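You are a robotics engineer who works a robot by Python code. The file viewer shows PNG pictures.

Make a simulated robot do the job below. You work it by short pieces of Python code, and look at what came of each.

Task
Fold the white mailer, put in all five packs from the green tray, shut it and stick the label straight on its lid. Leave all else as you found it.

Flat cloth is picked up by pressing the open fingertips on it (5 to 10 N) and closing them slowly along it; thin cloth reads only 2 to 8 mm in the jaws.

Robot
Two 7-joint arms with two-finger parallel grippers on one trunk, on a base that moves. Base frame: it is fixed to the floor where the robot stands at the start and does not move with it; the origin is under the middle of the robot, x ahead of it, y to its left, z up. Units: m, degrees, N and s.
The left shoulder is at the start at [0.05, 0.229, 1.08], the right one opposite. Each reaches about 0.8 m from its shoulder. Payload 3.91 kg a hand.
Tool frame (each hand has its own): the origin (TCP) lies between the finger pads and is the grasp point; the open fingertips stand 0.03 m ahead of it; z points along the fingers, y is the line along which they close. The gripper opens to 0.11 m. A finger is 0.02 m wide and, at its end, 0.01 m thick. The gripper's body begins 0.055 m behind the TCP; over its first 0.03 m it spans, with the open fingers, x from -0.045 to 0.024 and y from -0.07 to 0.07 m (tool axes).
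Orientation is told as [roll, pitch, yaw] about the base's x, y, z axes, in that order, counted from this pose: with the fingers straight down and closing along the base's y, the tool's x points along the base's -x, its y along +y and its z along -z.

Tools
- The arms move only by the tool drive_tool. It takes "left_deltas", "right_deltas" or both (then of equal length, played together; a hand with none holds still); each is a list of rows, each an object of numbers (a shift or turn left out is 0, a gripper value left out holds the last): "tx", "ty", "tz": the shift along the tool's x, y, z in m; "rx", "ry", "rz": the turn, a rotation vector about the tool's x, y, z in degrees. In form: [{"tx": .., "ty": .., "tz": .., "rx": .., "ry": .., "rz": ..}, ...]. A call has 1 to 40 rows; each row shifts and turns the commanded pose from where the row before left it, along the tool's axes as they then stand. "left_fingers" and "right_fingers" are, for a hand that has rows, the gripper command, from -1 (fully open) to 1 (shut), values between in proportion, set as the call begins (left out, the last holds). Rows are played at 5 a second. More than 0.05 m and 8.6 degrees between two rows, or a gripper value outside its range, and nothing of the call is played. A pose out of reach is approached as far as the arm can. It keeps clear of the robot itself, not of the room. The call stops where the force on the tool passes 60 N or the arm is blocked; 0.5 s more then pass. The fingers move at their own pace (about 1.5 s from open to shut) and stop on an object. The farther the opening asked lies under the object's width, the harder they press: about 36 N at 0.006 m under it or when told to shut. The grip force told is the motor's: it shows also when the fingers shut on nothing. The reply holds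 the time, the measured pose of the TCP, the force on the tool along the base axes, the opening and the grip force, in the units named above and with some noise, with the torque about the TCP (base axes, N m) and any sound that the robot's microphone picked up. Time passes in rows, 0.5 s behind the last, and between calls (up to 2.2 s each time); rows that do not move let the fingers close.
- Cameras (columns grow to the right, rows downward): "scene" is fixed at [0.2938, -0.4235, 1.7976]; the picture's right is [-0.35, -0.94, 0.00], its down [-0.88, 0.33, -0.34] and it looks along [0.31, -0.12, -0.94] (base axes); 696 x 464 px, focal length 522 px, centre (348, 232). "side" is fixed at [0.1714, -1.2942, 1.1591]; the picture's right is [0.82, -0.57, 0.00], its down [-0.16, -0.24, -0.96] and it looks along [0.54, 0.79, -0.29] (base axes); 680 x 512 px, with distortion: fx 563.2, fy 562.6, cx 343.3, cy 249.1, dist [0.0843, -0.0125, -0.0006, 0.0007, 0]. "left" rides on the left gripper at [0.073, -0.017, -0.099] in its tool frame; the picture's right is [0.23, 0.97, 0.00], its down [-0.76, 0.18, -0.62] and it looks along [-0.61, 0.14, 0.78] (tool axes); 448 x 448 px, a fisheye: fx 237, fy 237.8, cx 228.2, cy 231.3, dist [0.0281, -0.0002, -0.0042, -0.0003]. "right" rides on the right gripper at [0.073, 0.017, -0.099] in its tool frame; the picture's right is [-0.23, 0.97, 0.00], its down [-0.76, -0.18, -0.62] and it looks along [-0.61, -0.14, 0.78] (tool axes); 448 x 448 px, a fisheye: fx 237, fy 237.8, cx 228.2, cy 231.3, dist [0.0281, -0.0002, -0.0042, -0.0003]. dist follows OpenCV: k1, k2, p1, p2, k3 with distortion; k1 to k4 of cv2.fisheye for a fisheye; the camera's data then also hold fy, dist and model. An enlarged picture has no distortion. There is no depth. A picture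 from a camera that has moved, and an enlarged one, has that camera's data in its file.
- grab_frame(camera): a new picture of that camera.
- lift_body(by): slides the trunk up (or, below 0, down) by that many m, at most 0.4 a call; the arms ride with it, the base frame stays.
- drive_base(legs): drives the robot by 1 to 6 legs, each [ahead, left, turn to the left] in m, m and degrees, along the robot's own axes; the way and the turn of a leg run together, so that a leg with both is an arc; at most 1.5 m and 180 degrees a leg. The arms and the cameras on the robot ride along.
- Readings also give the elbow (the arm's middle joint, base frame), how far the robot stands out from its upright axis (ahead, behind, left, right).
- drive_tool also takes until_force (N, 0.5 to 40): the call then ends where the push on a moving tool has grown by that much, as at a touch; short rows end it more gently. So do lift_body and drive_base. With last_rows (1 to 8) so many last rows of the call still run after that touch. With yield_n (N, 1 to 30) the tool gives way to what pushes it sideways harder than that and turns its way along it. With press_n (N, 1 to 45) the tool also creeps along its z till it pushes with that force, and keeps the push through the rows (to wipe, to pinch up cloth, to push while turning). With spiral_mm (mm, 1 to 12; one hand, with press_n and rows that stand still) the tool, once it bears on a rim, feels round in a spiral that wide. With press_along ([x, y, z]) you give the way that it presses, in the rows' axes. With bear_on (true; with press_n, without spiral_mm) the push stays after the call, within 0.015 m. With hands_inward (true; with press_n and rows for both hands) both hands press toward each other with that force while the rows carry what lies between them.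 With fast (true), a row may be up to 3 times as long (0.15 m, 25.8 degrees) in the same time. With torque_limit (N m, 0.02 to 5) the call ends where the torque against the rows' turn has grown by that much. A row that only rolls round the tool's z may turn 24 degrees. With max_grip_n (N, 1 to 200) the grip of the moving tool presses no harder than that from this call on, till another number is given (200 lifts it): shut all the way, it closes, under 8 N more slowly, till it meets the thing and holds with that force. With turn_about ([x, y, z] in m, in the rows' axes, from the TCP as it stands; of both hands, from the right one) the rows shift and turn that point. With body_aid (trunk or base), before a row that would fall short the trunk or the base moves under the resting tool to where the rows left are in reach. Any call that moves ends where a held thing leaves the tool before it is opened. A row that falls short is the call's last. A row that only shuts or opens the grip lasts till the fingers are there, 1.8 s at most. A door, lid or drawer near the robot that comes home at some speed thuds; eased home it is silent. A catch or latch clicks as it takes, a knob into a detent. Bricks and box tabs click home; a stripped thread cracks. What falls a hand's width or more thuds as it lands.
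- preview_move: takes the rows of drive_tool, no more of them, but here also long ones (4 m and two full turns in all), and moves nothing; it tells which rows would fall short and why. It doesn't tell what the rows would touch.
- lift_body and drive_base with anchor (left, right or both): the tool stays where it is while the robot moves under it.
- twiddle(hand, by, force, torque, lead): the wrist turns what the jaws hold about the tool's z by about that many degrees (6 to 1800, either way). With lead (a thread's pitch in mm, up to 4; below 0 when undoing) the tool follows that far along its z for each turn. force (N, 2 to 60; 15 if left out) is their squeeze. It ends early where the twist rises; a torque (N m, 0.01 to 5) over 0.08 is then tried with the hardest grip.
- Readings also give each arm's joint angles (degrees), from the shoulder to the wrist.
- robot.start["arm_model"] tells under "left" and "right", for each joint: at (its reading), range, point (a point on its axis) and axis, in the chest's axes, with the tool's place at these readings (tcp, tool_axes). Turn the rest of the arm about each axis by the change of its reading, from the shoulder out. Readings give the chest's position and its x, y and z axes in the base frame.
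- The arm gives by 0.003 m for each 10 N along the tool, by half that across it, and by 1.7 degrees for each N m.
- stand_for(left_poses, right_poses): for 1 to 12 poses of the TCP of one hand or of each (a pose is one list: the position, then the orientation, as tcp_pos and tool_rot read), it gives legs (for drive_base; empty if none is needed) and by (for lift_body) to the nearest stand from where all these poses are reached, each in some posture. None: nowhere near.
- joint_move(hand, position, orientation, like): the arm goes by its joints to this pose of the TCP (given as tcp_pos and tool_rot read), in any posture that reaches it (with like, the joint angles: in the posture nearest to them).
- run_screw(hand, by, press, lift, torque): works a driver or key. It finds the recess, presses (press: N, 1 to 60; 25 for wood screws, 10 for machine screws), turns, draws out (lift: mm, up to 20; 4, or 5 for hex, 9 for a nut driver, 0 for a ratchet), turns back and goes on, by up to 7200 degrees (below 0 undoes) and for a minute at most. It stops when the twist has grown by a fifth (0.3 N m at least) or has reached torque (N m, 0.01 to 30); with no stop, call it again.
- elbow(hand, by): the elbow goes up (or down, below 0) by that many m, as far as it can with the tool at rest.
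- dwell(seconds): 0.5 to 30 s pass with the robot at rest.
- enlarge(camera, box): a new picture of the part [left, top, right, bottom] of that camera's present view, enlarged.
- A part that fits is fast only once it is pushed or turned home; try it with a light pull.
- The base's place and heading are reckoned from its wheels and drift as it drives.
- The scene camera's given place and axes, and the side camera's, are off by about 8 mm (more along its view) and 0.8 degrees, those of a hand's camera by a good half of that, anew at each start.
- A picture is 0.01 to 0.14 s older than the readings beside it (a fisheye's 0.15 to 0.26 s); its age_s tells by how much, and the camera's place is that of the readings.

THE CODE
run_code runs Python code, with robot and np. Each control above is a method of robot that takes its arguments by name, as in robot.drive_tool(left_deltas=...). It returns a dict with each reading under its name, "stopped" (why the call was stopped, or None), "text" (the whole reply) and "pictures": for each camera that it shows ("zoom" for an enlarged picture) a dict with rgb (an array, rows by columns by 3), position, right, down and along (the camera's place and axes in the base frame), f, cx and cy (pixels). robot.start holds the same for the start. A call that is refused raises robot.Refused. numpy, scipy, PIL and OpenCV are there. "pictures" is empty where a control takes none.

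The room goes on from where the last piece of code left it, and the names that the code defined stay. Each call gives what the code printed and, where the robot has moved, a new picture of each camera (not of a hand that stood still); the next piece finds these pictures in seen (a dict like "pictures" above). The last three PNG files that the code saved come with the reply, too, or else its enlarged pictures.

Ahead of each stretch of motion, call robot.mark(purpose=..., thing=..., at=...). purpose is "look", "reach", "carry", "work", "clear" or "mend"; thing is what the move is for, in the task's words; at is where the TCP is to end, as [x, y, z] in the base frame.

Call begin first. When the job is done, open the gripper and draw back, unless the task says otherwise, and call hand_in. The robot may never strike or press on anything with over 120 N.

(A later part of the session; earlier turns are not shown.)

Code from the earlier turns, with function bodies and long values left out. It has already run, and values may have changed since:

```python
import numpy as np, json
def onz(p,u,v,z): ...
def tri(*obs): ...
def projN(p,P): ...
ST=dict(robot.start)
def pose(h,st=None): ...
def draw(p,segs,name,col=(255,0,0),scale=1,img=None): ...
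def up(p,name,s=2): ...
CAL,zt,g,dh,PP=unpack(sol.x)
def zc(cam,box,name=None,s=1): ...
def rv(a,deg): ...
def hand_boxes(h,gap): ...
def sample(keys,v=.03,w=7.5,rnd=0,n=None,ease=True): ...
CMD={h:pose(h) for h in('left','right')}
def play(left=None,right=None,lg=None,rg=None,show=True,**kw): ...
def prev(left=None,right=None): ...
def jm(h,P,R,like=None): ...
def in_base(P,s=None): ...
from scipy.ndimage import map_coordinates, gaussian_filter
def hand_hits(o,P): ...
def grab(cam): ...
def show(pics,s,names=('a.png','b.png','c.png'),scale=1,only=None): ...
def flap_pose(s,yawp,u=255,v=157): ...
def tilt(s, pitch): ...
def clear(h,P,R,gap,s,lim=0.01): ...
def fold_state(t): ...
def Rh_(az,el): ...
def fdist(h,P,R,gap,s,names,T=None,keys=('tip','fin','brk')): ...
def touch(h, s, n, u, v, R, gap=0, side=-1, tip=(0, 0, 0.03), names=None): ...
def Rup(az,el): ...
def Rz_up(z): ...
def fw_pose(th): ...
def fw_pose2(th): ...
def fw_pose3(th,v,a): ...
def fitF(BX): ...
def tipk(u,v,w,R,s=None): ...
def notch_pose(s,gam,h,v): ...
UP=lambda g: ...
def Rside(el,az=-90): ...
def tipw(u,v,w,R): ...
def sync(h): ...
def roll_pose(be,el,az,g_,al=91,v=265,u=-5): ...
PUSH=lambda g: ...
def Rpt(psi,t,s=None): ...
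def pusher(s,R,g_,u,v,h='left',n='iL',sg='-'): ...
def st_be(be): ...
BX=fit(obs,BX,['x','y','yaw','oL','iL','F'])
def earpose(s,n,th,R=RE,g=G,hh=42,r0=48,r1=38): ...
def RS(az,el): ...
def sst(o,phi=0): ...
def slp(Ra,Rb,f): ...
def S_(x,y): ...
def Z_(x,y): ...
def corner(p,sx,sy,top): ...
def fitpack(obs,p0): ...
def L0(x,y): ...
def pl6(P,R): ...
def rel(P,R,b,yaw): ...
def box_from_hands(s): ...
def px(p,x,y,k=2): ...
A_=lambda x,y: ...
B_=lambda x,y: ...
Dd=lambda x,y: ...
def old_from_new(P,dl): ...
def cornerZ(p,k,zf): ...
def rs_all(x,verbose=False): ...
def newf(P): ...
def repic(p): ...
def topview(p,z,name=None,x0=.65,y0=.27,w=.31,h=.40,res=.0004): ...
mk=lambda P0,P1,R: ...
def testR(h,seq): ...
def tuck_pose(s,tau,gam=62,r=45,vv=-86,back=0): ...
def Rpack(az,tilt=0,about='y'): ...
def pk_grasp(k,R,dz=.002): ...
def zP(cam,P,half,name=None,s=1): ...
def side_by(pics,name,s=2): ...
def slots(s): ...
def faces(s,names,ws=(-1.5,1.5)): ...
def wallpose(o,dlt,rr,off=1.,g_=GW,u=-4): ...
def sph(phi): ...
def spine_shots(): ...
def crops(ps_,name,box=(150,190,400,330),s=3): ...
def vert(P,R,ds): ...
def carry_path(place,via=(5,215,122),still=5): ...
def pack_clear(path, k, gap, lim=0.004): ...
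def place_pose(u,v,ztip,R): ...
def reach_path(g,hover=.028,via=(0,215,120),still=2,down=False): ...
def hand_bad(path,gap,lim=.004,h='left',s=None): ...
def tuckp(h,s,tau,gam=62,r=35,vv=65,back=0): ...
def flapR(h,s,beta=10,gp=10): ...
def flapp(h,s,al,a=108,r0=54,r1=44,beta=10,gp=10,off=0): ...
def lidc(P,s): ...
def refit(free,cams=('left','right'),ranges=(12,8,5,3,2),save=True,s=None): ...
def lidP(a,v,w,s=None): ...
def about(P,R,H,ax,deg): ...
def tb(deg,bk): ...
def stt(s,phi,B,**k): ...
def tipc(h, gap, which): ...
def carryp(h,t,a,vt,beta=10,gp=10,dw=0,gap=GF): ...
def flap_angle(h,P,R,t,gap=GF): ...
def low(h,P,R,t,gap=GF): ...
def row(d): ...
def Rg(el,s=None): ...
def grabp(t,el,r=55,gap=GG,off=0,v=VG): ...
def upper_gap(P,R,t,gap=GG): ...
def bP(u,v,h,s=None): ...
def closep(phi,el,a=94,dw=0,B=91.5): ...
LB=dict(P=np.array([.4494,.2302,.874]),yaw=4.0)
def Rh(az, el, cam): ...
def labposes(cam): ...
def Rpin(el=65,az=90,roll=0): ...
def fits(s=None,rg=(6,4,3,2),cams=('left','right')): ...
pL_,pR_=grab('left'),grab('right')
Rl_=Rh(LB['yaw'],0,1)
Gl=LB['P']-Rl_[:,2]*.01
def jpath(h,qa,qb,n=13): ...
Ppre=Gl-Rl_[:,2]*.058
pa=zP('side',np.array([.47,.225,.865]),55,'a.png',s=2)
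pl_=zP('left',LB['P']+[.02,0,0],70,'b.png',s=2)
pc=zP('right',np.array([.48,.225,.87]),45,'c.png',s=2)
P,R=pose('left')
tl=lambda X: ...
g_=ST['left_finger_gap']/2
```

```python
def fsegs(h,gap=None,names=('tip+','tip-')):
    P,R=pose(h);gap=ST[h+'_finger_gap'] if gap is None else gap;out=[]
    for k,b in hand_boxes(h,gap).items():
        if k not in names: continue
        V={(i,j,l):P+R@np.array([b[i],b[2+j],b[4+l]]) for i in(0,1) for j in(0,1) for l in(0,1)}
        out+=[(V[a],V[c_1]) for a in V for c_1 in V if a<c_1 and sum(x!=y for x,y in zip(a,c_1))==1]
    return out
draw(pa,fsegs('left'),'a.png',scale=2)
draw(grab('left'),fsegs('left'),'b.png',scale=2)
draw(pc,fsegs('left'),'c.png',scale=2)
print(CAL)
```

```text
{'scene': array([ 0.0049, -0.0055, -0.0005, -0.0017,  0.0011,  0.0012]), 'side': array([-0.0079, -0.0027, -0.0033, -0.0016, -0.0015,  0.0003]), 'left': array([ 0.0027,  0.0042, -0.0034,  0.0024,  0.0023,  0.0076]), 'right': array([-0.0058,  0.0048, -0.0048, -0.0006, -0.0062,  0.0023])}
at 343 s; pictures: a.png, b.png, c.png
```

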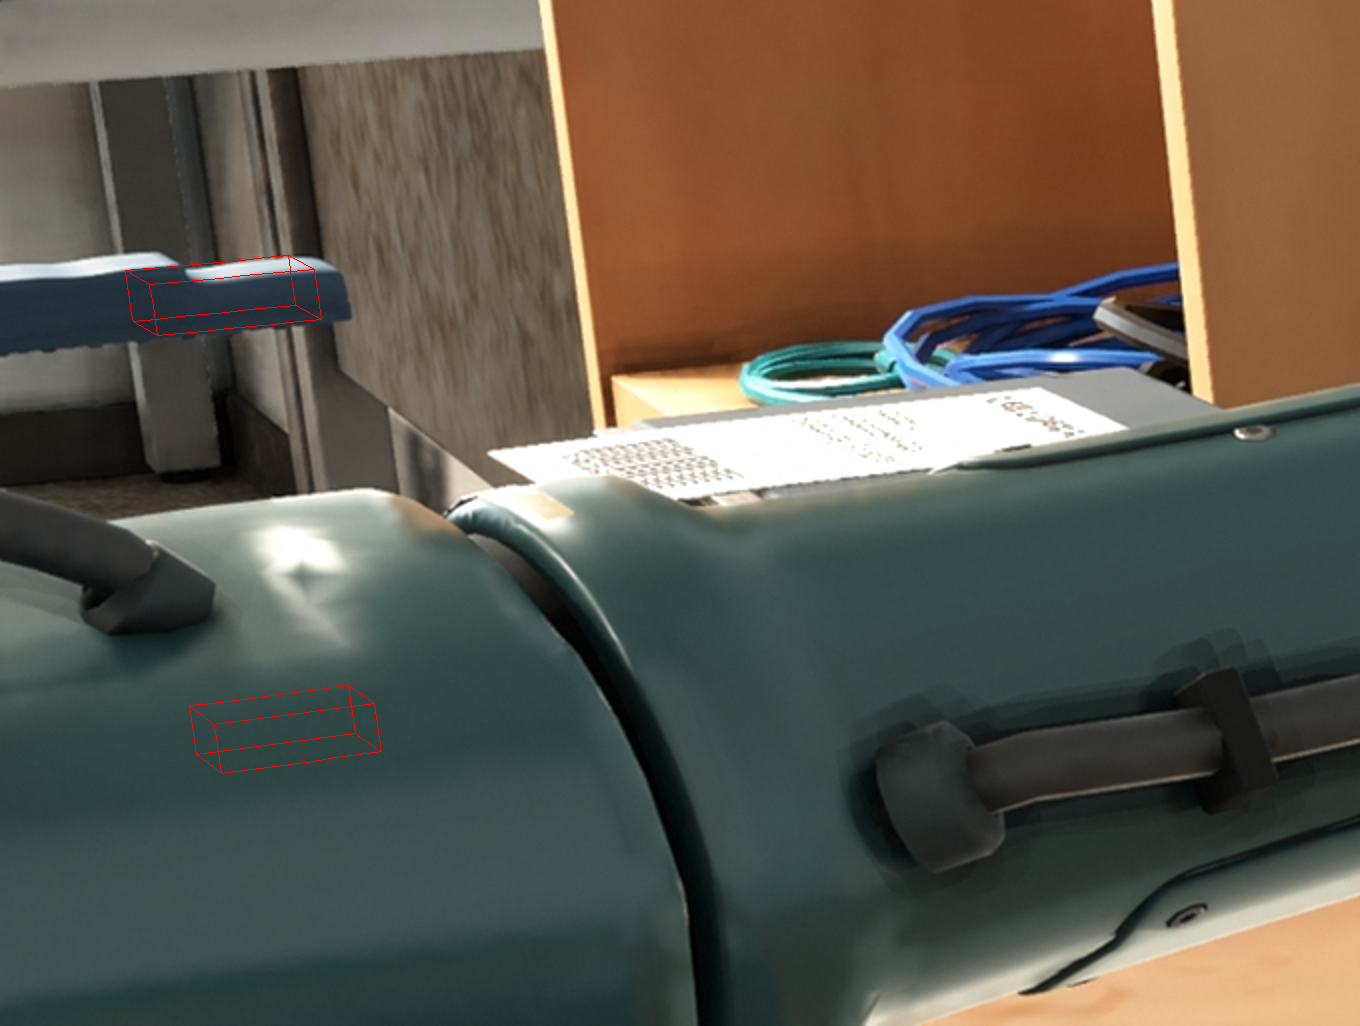

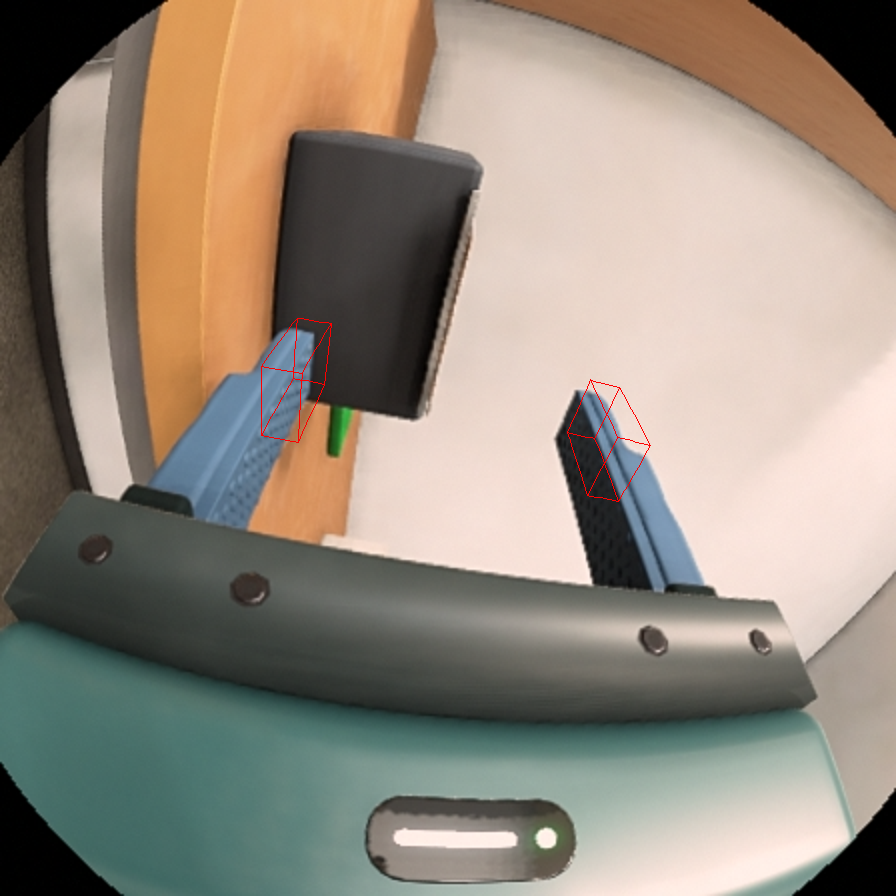

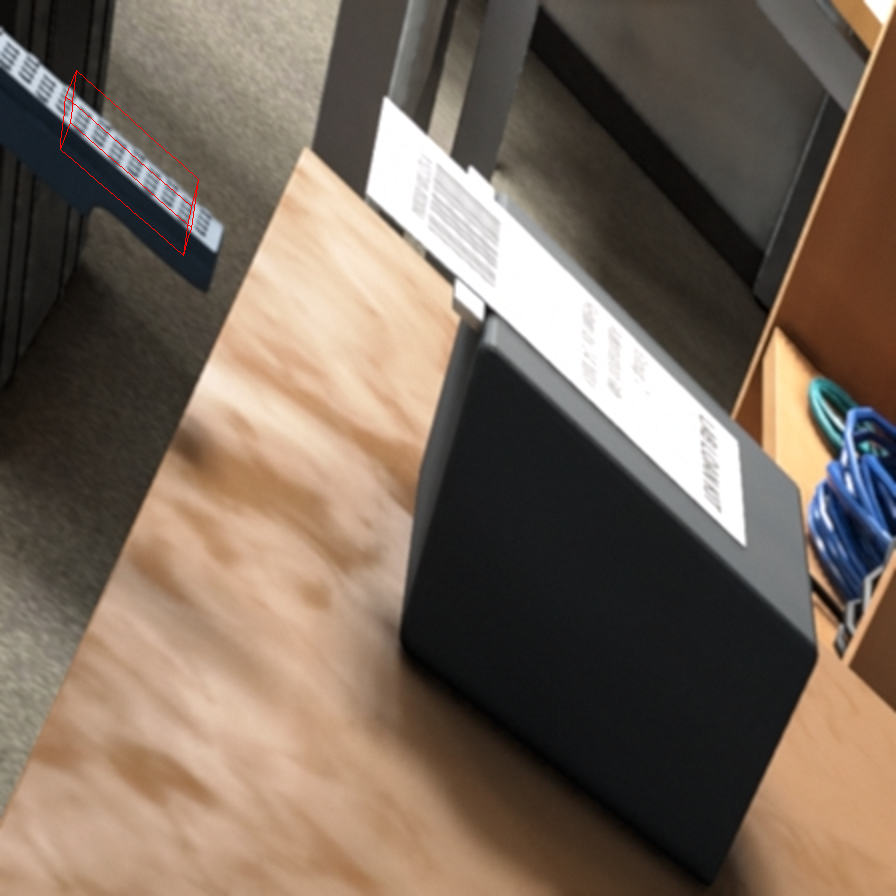

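```python
Pc,Rc=CMD['left'];P,R=pose('left')
Pg=P+R@np.array([-.0025,.0005,.0505])
pl=sample([(Pc,Rc),(Pg,Rc)],v=.016)
print(len(pl))
r=play(left=pl,lg=.018)
draw(grab('left'),[],'a.png',scale=2)
P,R=pose('left')
pl_=zP('left',P+R[:,2]*.02,50,'b.png',s=2)
pc=zP('right',P+R[:,2]*.03,38,'c.png',s=2)
```

```text
5
t 344.3 stopped: None
  left [0.4276, 0.2287, 0.8737] [89.9, 0.0, -85.9] F [0.2, -1.2, -0.5] M [0.03, 0.01, 0.01] gap 0.0183 0.1 q [-18.1, 58.3, -15.3, 129.0, -51.3, -39.7, 7.6]
  right [0.544, -0.4049, 0.9513] [65.7, 35.9, -32.5] F [-0.5, 0.4, -0.2] M [-0.01, -0.01, -0.01] gap 0.0488 0.2 q [38.7, 70.0, -34.7, 85.1, 140.1, -64.2, 53.4]
  > left joints allow a turn about the tool's z of: [200.0, -260.0]
  > stops so far: 1, the hardest at 62 N
  err left [-0.4 -0.4 -1.1] 0.1
at 344 s; pictures: scene, left, side, a.png, b.png, c.png
```

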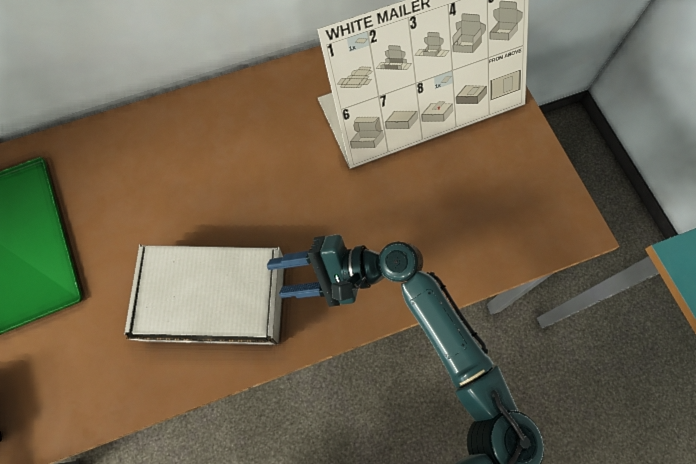

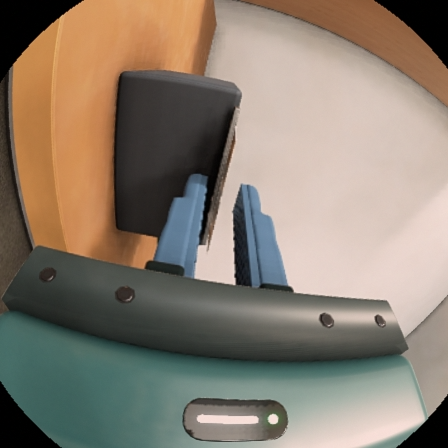

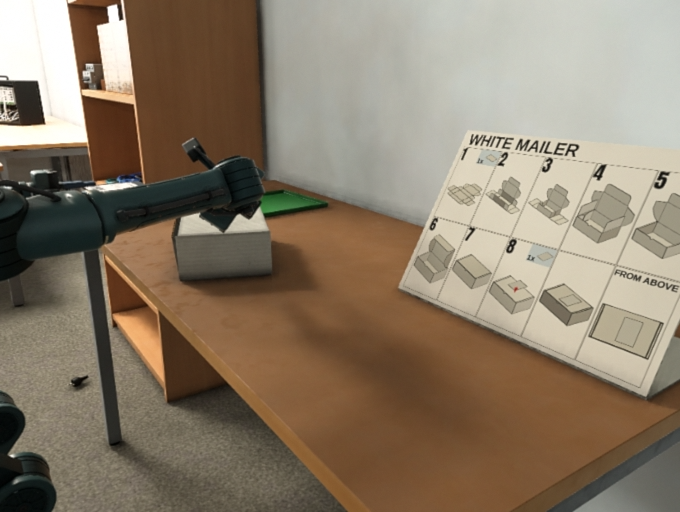

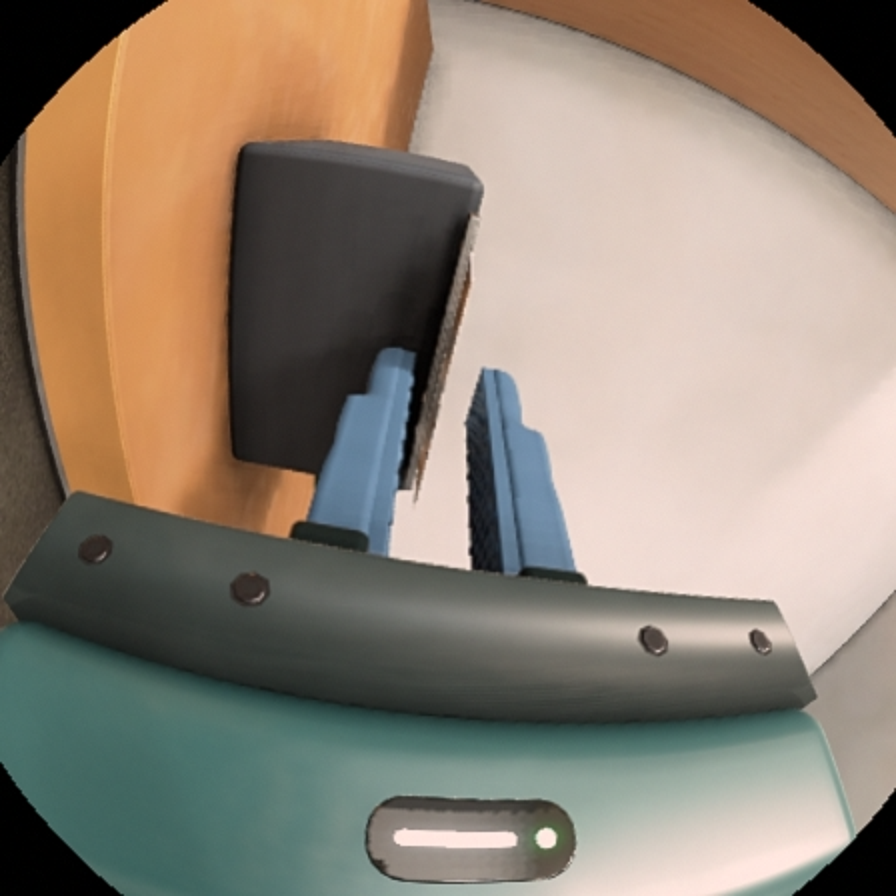

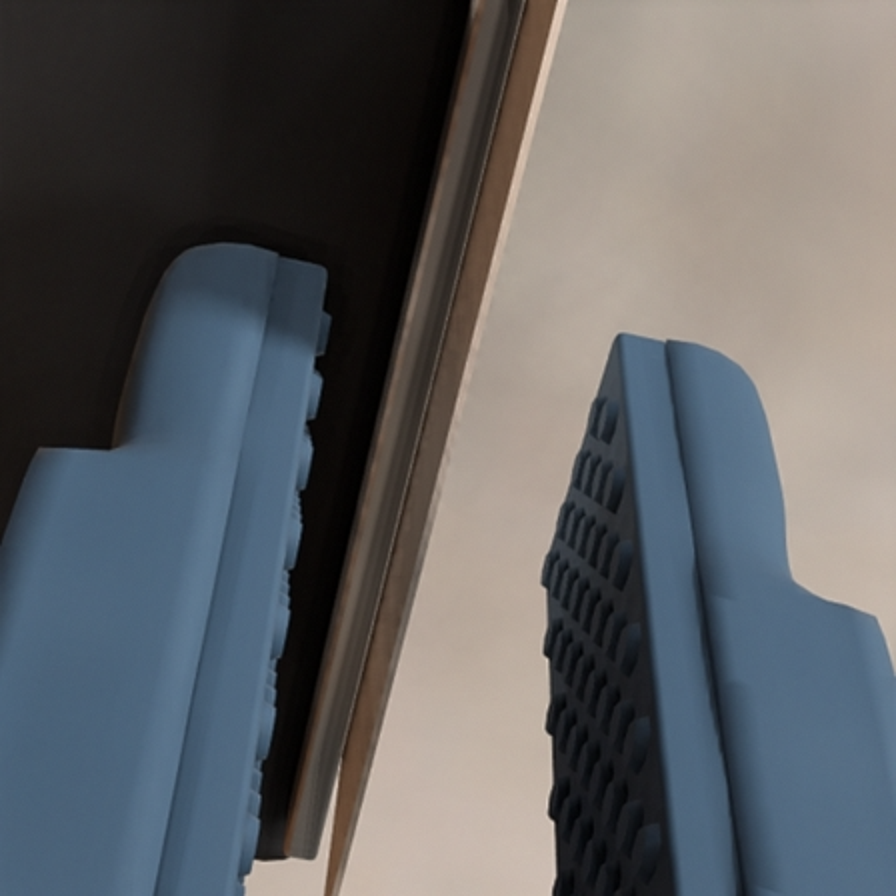

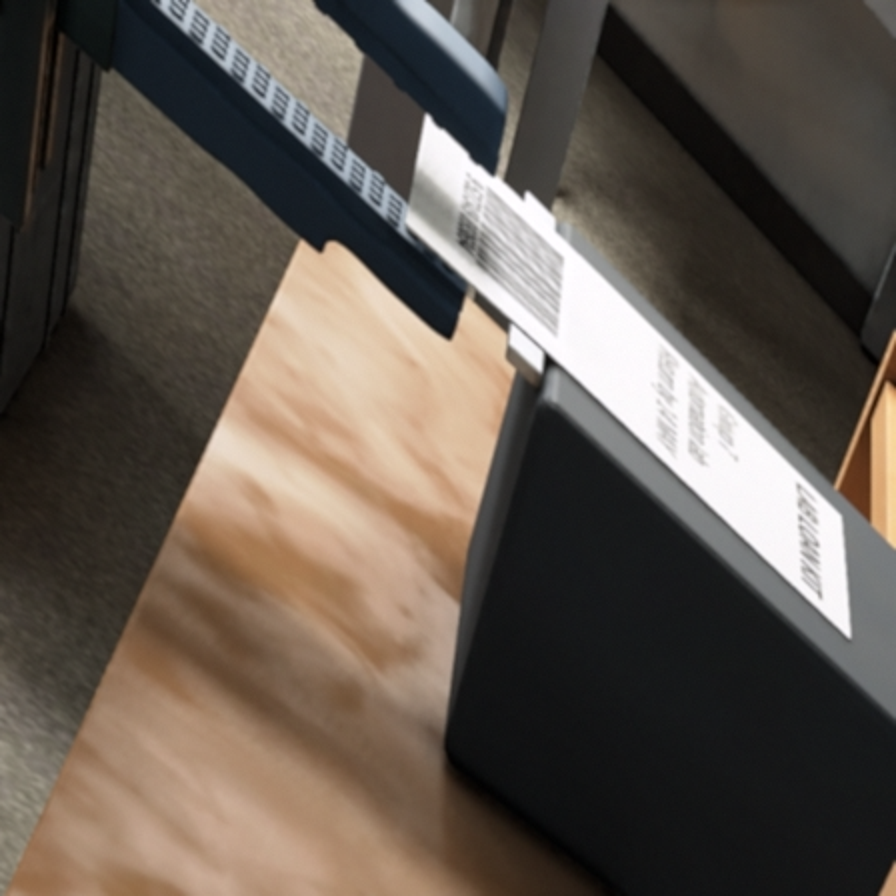

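```python
Pc,Rc=CMD['left']
Pg=Pc+Rc[:,2]*.0015
r=play(left=[(Pg,Rc)]*4,lg=0)
def pit(R,deg): return rv(R[:,0],deg)@R   # tool x points left: + pitches the fingers down
print(np.round(pit(Rc,5)[:,2],3))
pl=[(Pg+[-dx/1000,0,dz/1000],pit(Rc,el)) for dx,dz,el in((0,1.5,.5),(0.3,4,1.3),(1,8,2.5),(2,13,3.7),(3,18,4.7),(4,23,5.5),(5,28,6))]
robot.mark(purpose='carry',thing='label (peel it off the dispenser)',at=[round(float(x),3) for x in pl[-1][0]])
r=play(left=pl,until_force=12)
P,R=pose('left')
pc=zP('right',P+R[:,2]*.06-[0,0,.02],48,'c.png',s=2)
pa=zP('side',P+R[:,2]*.06,55,'a.png',s=1)
```

```text
t 345.2 stopped: None
  left [0.4306, 0.2296, 0.8754] [90.0, 0.0, -85.9] F [0.2, 0.9, 2.1] M [-0.05, -0.09, -0.11] gap 0.0001 34.4 q [-17.4, 58.3, -15.5, 128.8, -50.8, -39.6, 7.2]
  right [0.544, -0.4049, 0.9512] [65.8, 35.9, -32.5] F [0.0, -0.4, 0.0] M [0.01, 0.0, -0.02] gap 0.0488 0.1 q [38.7, 70.0, -34.7, 85.1, 140.1, -64.2, 53.4]
  > left joints allow a turn about the tool's z of: [200.0, -260.0]
  > stops so far: 1, the hardest at 62 N
  err left [1.1 0.4 0.6] 0.1
[ 0.994  0.069 -0.087]
t 347.0 stopped: None
  left [0.4239, 0.2294, 0.9022] [83.9, 0.2, -85.9] F [-0.4, 0.4, -0.6] M [-0.01, 0.0, 0.05] gap 0.0001 33.9 q [-16.8, 68.8, -13.5, 135.7, -33.3, -45.7, 1.5]
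  right [0.544, -0.4049, 0.9512] [65.8, 35.9, -32.5] F [0.6, 0.4, 0.0] M [-0.03, 0.04, -0.02] gap 0.0488 0.1 q [38.7, 70.0, -34.7, 85.1, 140.1, -64.2, 53.4]
  > left joints allow a turn about the tool's z of: [190.0, -220.0]
  > stops so far: 1, the hardest at 62 N
  err left [-0.6  0.2 -0.6] 0.2
at 347 s; pictures: scene, left, side, c.png, a.png
```

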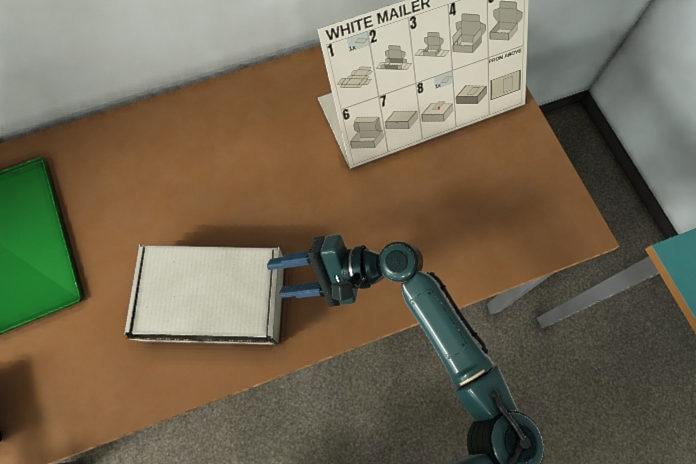

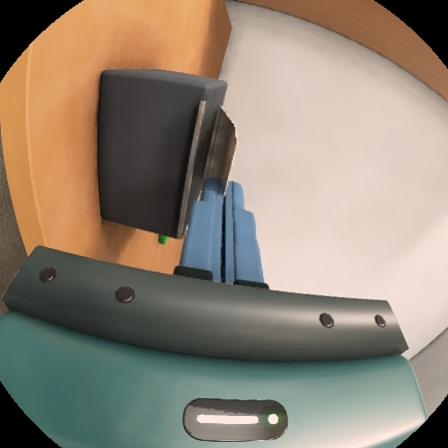

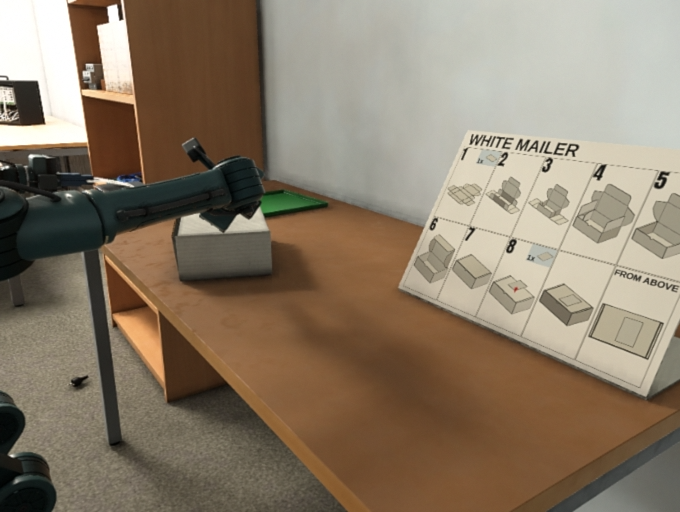

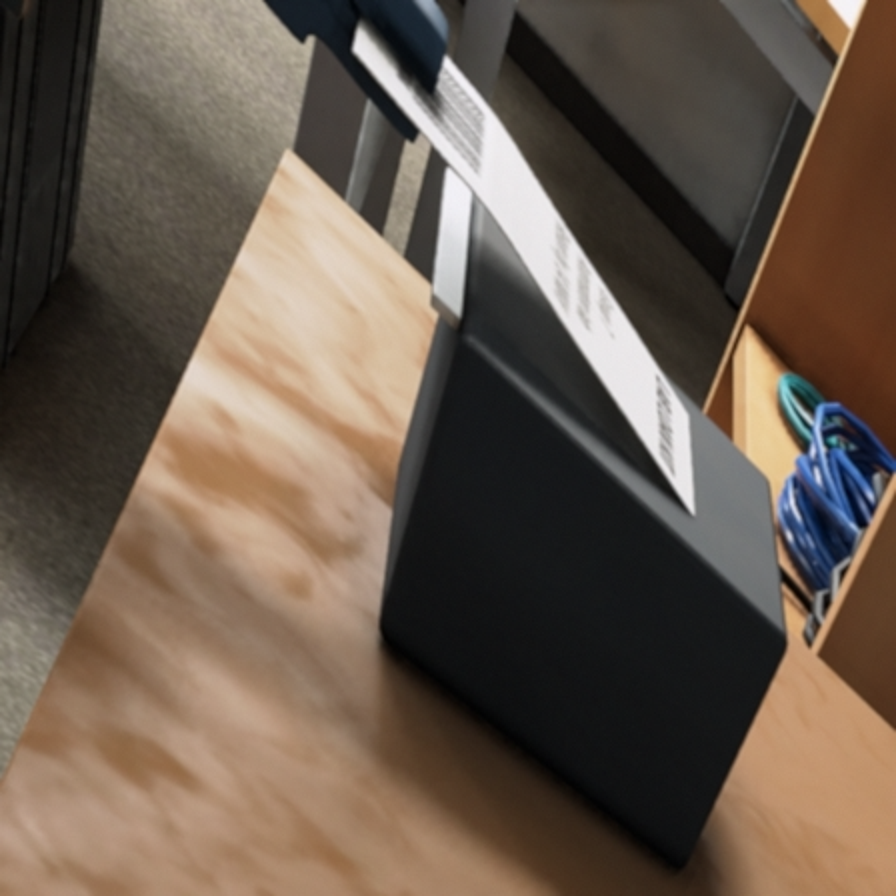

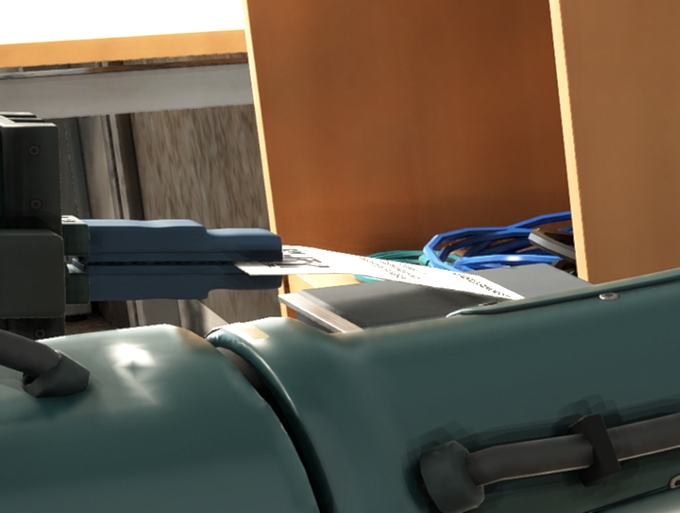

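```python
Pc,Rc=CMD['left']
Rov=Rh(BX['yaw'],2,1);Pov=bP(-62,0,165)
k1=(Pc+[.012,-.002,.045],Rh(2,1,1))
k2=(np.array([.485,.09,.975]),Rh(-6,0,1))
k3=(np.array([.52,-.12,.978]),Rh(-16,0,1))
keys=[(Pc,Rc),k1,k2,k3,(Pov,Rov)]
testR('left',[(str(i),P,R) for i,(P,R) in enumerate(keys)])
pl=[(Pc+[.001,0,.008],slp(Rc,k1[1],.15)),(Pc+[.003,0,.022],slp(Rc,k1[1],.45)),(Pc+[.008,-.001,.038],slp(Rc,k1[1],.8))]
pl+=sample([pl[-1],(k1[0]+[.004,-.015,.012],k1[1]),k2,k3,(Pov,Rov)],v=.04,rnd=.7)
print(len(pl),np.round([P for P,R in pl],3).tolist())
prev(left=pl)
```

```text
0        | q6+ [[18, 60], [72, 90], [108, 120], [156, 180]] [-8, 76, -26, 136, 144, 51, -170] | q6- [[18, 60], [72, 180]] [-15, 71, -16, 136, -34, -47, 4]
1        | q6+ [[18, 90], [108, 120], [156, 180]] [-5, 79, -23, 137, 145, 49, -168] | q6- [[18, 180]] [-12, 73, -13, 137, -33, -46, 5]
2        | q6+ [[48, 90], [108, 132]] [72, 59, -95, 134, 156, 67, -172] | q6- [[48, 180]] [62, 59, -84, 134, -24, -64, 3]
3        | q6+ [[114, 180]] [59, 20, -80, 115, 157, 69, 168] | q6- [[18, 180]] [75, 20, -95, 115, -18, -75, 4]
4        | q6+ [[114, 180]] [63, 3, -83, 97, 160, 64, 170] | q6- [[24, 180]] [76, 3, -96, 97, -14, -68, 4]
16 [[0.425, 0.229, 0.91], [0.427, 0.229, 0.924], [0.432, 0.228, 0.94], [0.438, 0.214, 0.95], [0.452, 0.18, 0.962], [0.465, 0.144, 0.968], [0.478, 0.106, 0.972], [0.488, 0.068, 0.975], [0.495, 0.029, 0.976], [0.502, -0.01, 0.976], [0.508, -0.05, 0.977], [0.515, -0.089, 0.977], [0.522, -0.128, 0.976], [0.529, -0.167, 0.973], [0.536, -0.206, 0.969], [0.539, -0.226, 0.967]]
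every row is in reach
at 347 s; pictures: scene, side
```

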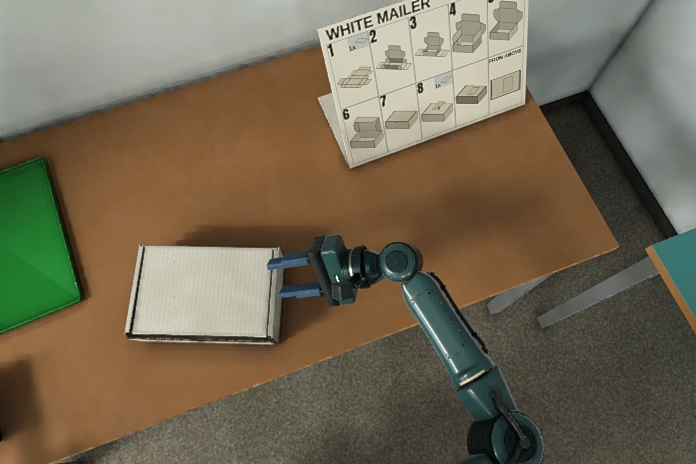

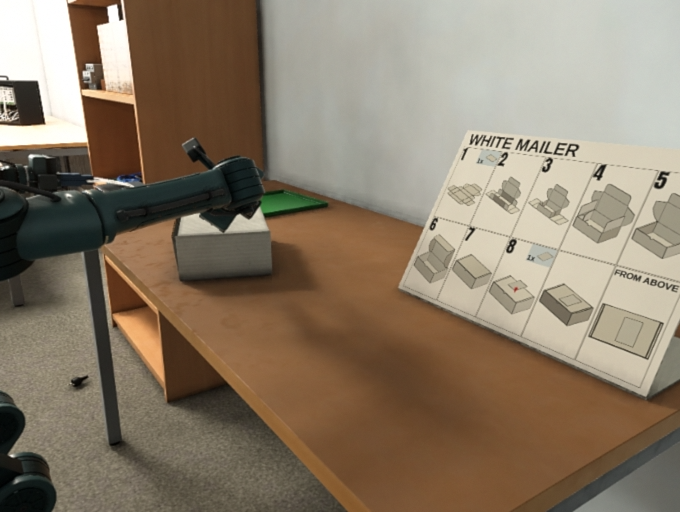

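```python
robot.mark(purpose='carry',thing='label (to the middle of the lid)',at=[round(float(x),3) for x in Pov])
r=play(left=pl)
print(ST['left_elbow'])
P,R=pose('left')
ps=zP('scene',bP(-10,0,110),85,'a.png',s=2)
pc=zP('right',P+R[:,2]*.06-[0,0,.025],110,'b.png',s=2)
pa=zP('side',P+R[:,2]*.06-[0,0,.025],70,'c.png',s=1)
```

```text
t 351.3 stopped: None
  left [0.5381, -0.2275, 0.9723] [88.3, -0.1, -111.7] F [0.0, -0.3, 0.2] M [-0.02, 0.01, 0.01] gap 0.0001 33.9 q [41.3, -4.3, -61.3, 97.2, -27.6, -54.8, -35.6]
  right [0.544, -0.4049, 0.9512] [65.8, 35.9, -32.5] F [0.6, -0.1, 0.4] M [-0.01, 0.01, 0.01] gap 0.0488 0.2 q [38.7, 69.9, -34.7, 85.1, 140.1, -64.2, 53.3]
  > left joints allow a turn about the tool's z of: [230.0, -40.0]
  > stops so far: 1, the hardest at 62 N
  err left [-1.2 -1.7  5.4] 0.3
[0.2548, 0.0963, 0.8503]
at 351 s; pictures: scene, left, side, a.png, b.png, c.png
```

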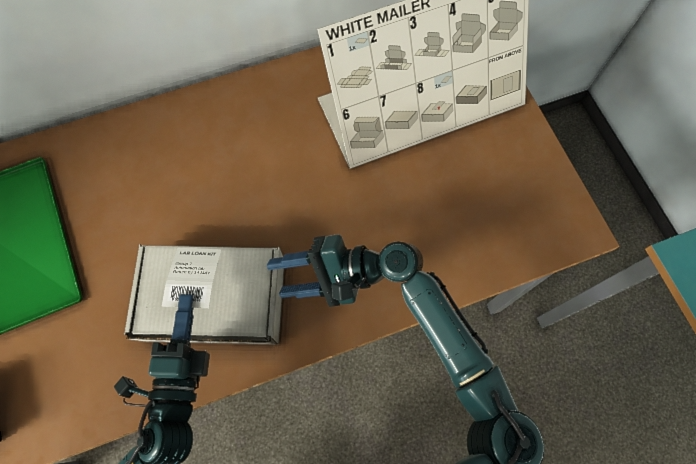

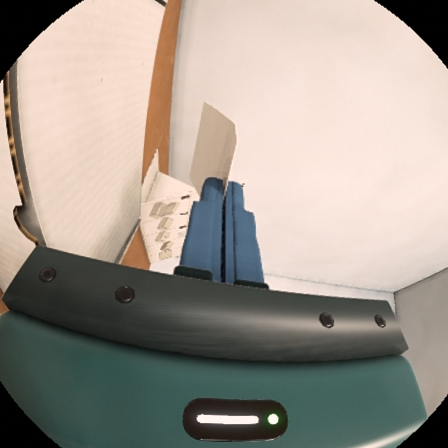

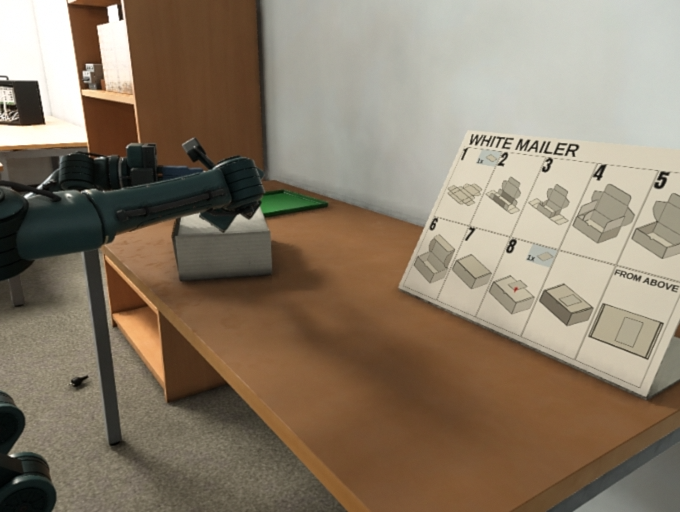

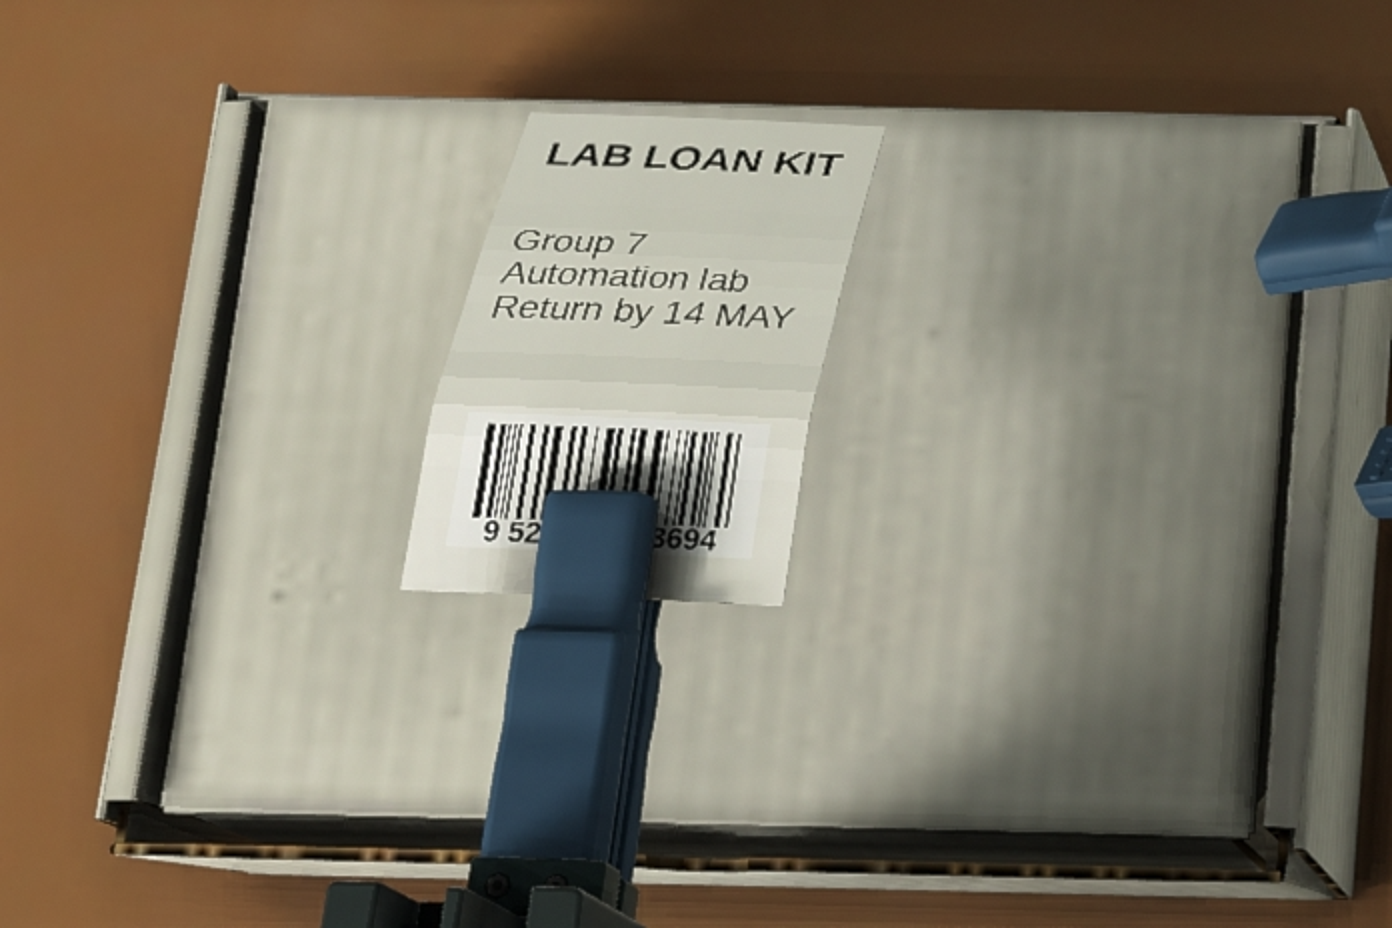

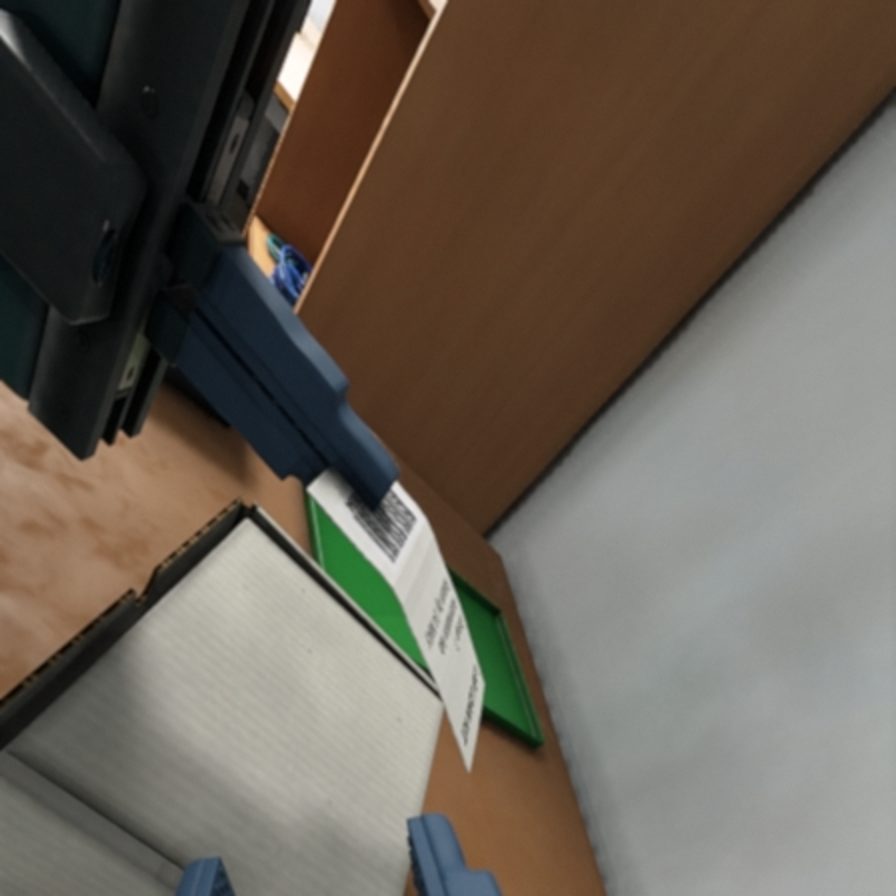

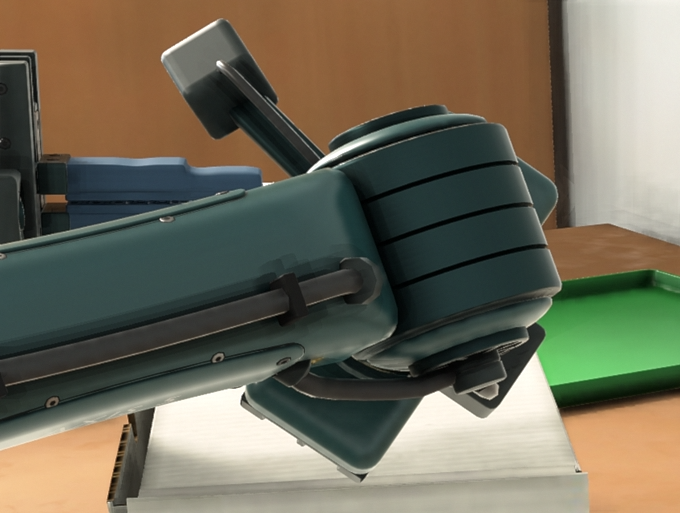

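```python
def subedge(p,a,b,hw=6,k=2,n=30,trim=.08):
    # line fit to an edge between two points given in k-times pixels
    G=gaussian_filter(p['rgb'].astype(float).mean(2),.7);a=(np.array(a)+.5)/k-.5;b=(np.array(b)+.5)/k-.5
    t=(b-a)/np.linalg.norm(b-a);nv=np.array([t[1],-t[0]]);ts=np.arange(-hw/k,hw/k+.01,.25);Q=[]
    for f in np.linspace(trim,1-trim,n):
        xy=a+(b-a)*f+ts[:,None]*nv;g=np.abs(np.gradient(map_coordinates(G,[xy[:,1],xy[:,0]],order=3)));m=g.argmax()
        lo,hi=max(m-3,0),min(m+4,len(g));Q.append((xy[lo:hi]*g[lo:hi,None]).sum(0)/g[lo:hi].sum())
    Q=np.array(Q);s=(Q-a)@t;d=(Q-a)@nv;ok=np.ones(n,bool)
    for i in range(4):
        c=np.polyfit(s[ok],d[ok],1);e=d-np.polyval(c,s);ok=np.abs(e)<max(.3,2.5*np.median(np.abs(e)))
    L=np.linalg.norm(b-a);return a+nv*c[1],b+nv*np.polyval(c,L)
def isect(l1,l2):
    a,b=l1;c,d=l2;t=np.linalg.solve(np.c_[b-a,c-d],c-a);return a+(b-a)*t[0]
ZL=BX['z']+.082
lf=subedge(ps,(163,805),(1248,838));ll=subedge(ps,(163,805),(266,97));lr=subedge(ps,(1248,838),(1300,250));lb=subedge(ps,(266,97),(1304,121))
LC=[onz(ps,*isect(a,b),ZL) for a,b in((lf,ll),(lf,lr),(lb,lr),(lb,ll))]
print('lid corners',[in_base(X)[:2] for X in LC]);LID0=np.mean(LC,0);print('lid centre',in_base(LID0))
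for n,obs in(('NR',[px(ps,782,606),px(pc,305,487)]),('FR',[px(ps,886,127),px(pc,470,772)]),('FL',[px(ps,530,112),px(pc,485,686)])):
    X,e=tri(*obs);print(n,in_base(X),np.round((X-P)@R*1000,1),np.round(np.array(e)*1000,1))
ne=subedge(ps,(400,589),(782,606));fe=subedge(ps,(530,112),(886,127))
def dirz(l,z):
    a,b=[in_base(onz(ps,*q,z)) for q in l];d=b-a;return a,b,np.degrees(np.arctan2(d[0],-d[1]))
print('near',dirz(ne,P[2]));print('far',dirz(fe,P[2]-.04));print('lid front',dirz(lf,ZL)[2],'back',dirz(lb,ZL)[2])
for l in(ll,lr):
    a,b=[in_base(onz(ps,*q,ZL)) for q in l];print('lid side',np.degrees(np.arctan2((b-a)[1],(b-a)[0])))
print(in_base(P))
```

```text
lid corners [array([-80.9, 115.4]), array([ -80.7, -117.6]), array([  80.8, -120.1]), array([ 80.6, 117.5])]
lid centre [-0.1 -1.2 82. ]
NR [-51.1 -36.8 167.6] [-34.7  -2.5  11.6] [0.6 0.6]
FR [ 57.  -38.9 140.1] [-36.6 -26.8 120.5] [0.5 0.5]
FL [ 59.4  37.3 138.7] [ 39.7 -28.  122.8] [0.1 0.1]
near (array([-49.5,  38.1, 170.4]), array([-50.9, -37.4, 170.4]), np.float64(-1.0623165495105389))
far (array([ 62.4,  40.3, 130.4]), array([ 61. , -36.5, 130.4]), np.float64(-1.0443386455025796))
lid front 0.04926549044957321 back 0.04857631690135263
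lid side 0.7552678454831565
lid side -0.8793749894586366
[-62.5  -2.  170.4]
at 351 s; pictures: none, as the robot has not moved
```

```python
P,R=pose('left');Pc,Rc=CMD['left']
far_t=np.array([1.55,-27.4,121.6])/1000
Rn=rv([0,0,1],1.1)@R
Pt=bP(58,-1.2,92)-Rn@far_t
dP=Pt-P;print(np.round(dP*1000,1),in_base(Pt))
Pn=Pc+dP+np.array([0,0,.002]);Rcn=rv([0,0,1],1.1)@Rc
pl=sample([(Pc,Rc),(Pn,Rcn)],v=.016)
robot.mark(purpose='carry',thing='label (lay it on the middle of the lid)',at=[round(float(x),3) for x in bP(-65,-3,103)])
r=play(left=pl)
P,R=pose('left')
ps=zP('scene',bP(-5,0,90),85,'a.png',s=2)
pc=zP('right',P+R[:,2]*.06-[0,0,.015],75,'b.png',s=2)
print(in_base(P))
```

```text
[ -1.1  -2.4 -47.4] [-62.7  -4.7 123. ]
t 352.5 stopped: None
  left [0.5387, -0.228, 0.9254] [88.3, 0.1, -110.7] F [0.0, 0.2, -0.8] M [0.02, 0.02, 0.01] gap 0.0001 34.1 q [37.1, -3.6, -63.4, 93.0, -35.7, -50.5, -29.0]
  right [0.5441, -0.4048, 0.9512] [65.7, 35.9, -32.6] F [-0.5, -0.1, 0.0] M [0.0, 0.0, 0.0] gap 0.0488 0.0 q [38.5, 69.9, -34.7, 85.0, 140.1, -64.1, 53.1]
  > left joints allow a turn about the tool's z of: [230.0, -40.0]
  > stops so far: 1, the hardest at 62 N
  err left [0.5 0.3 3.9] 0.4
[-61.8  -2.3 123.5]
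at 352 s; pictures: scene, left, side, a.png, b.png
```

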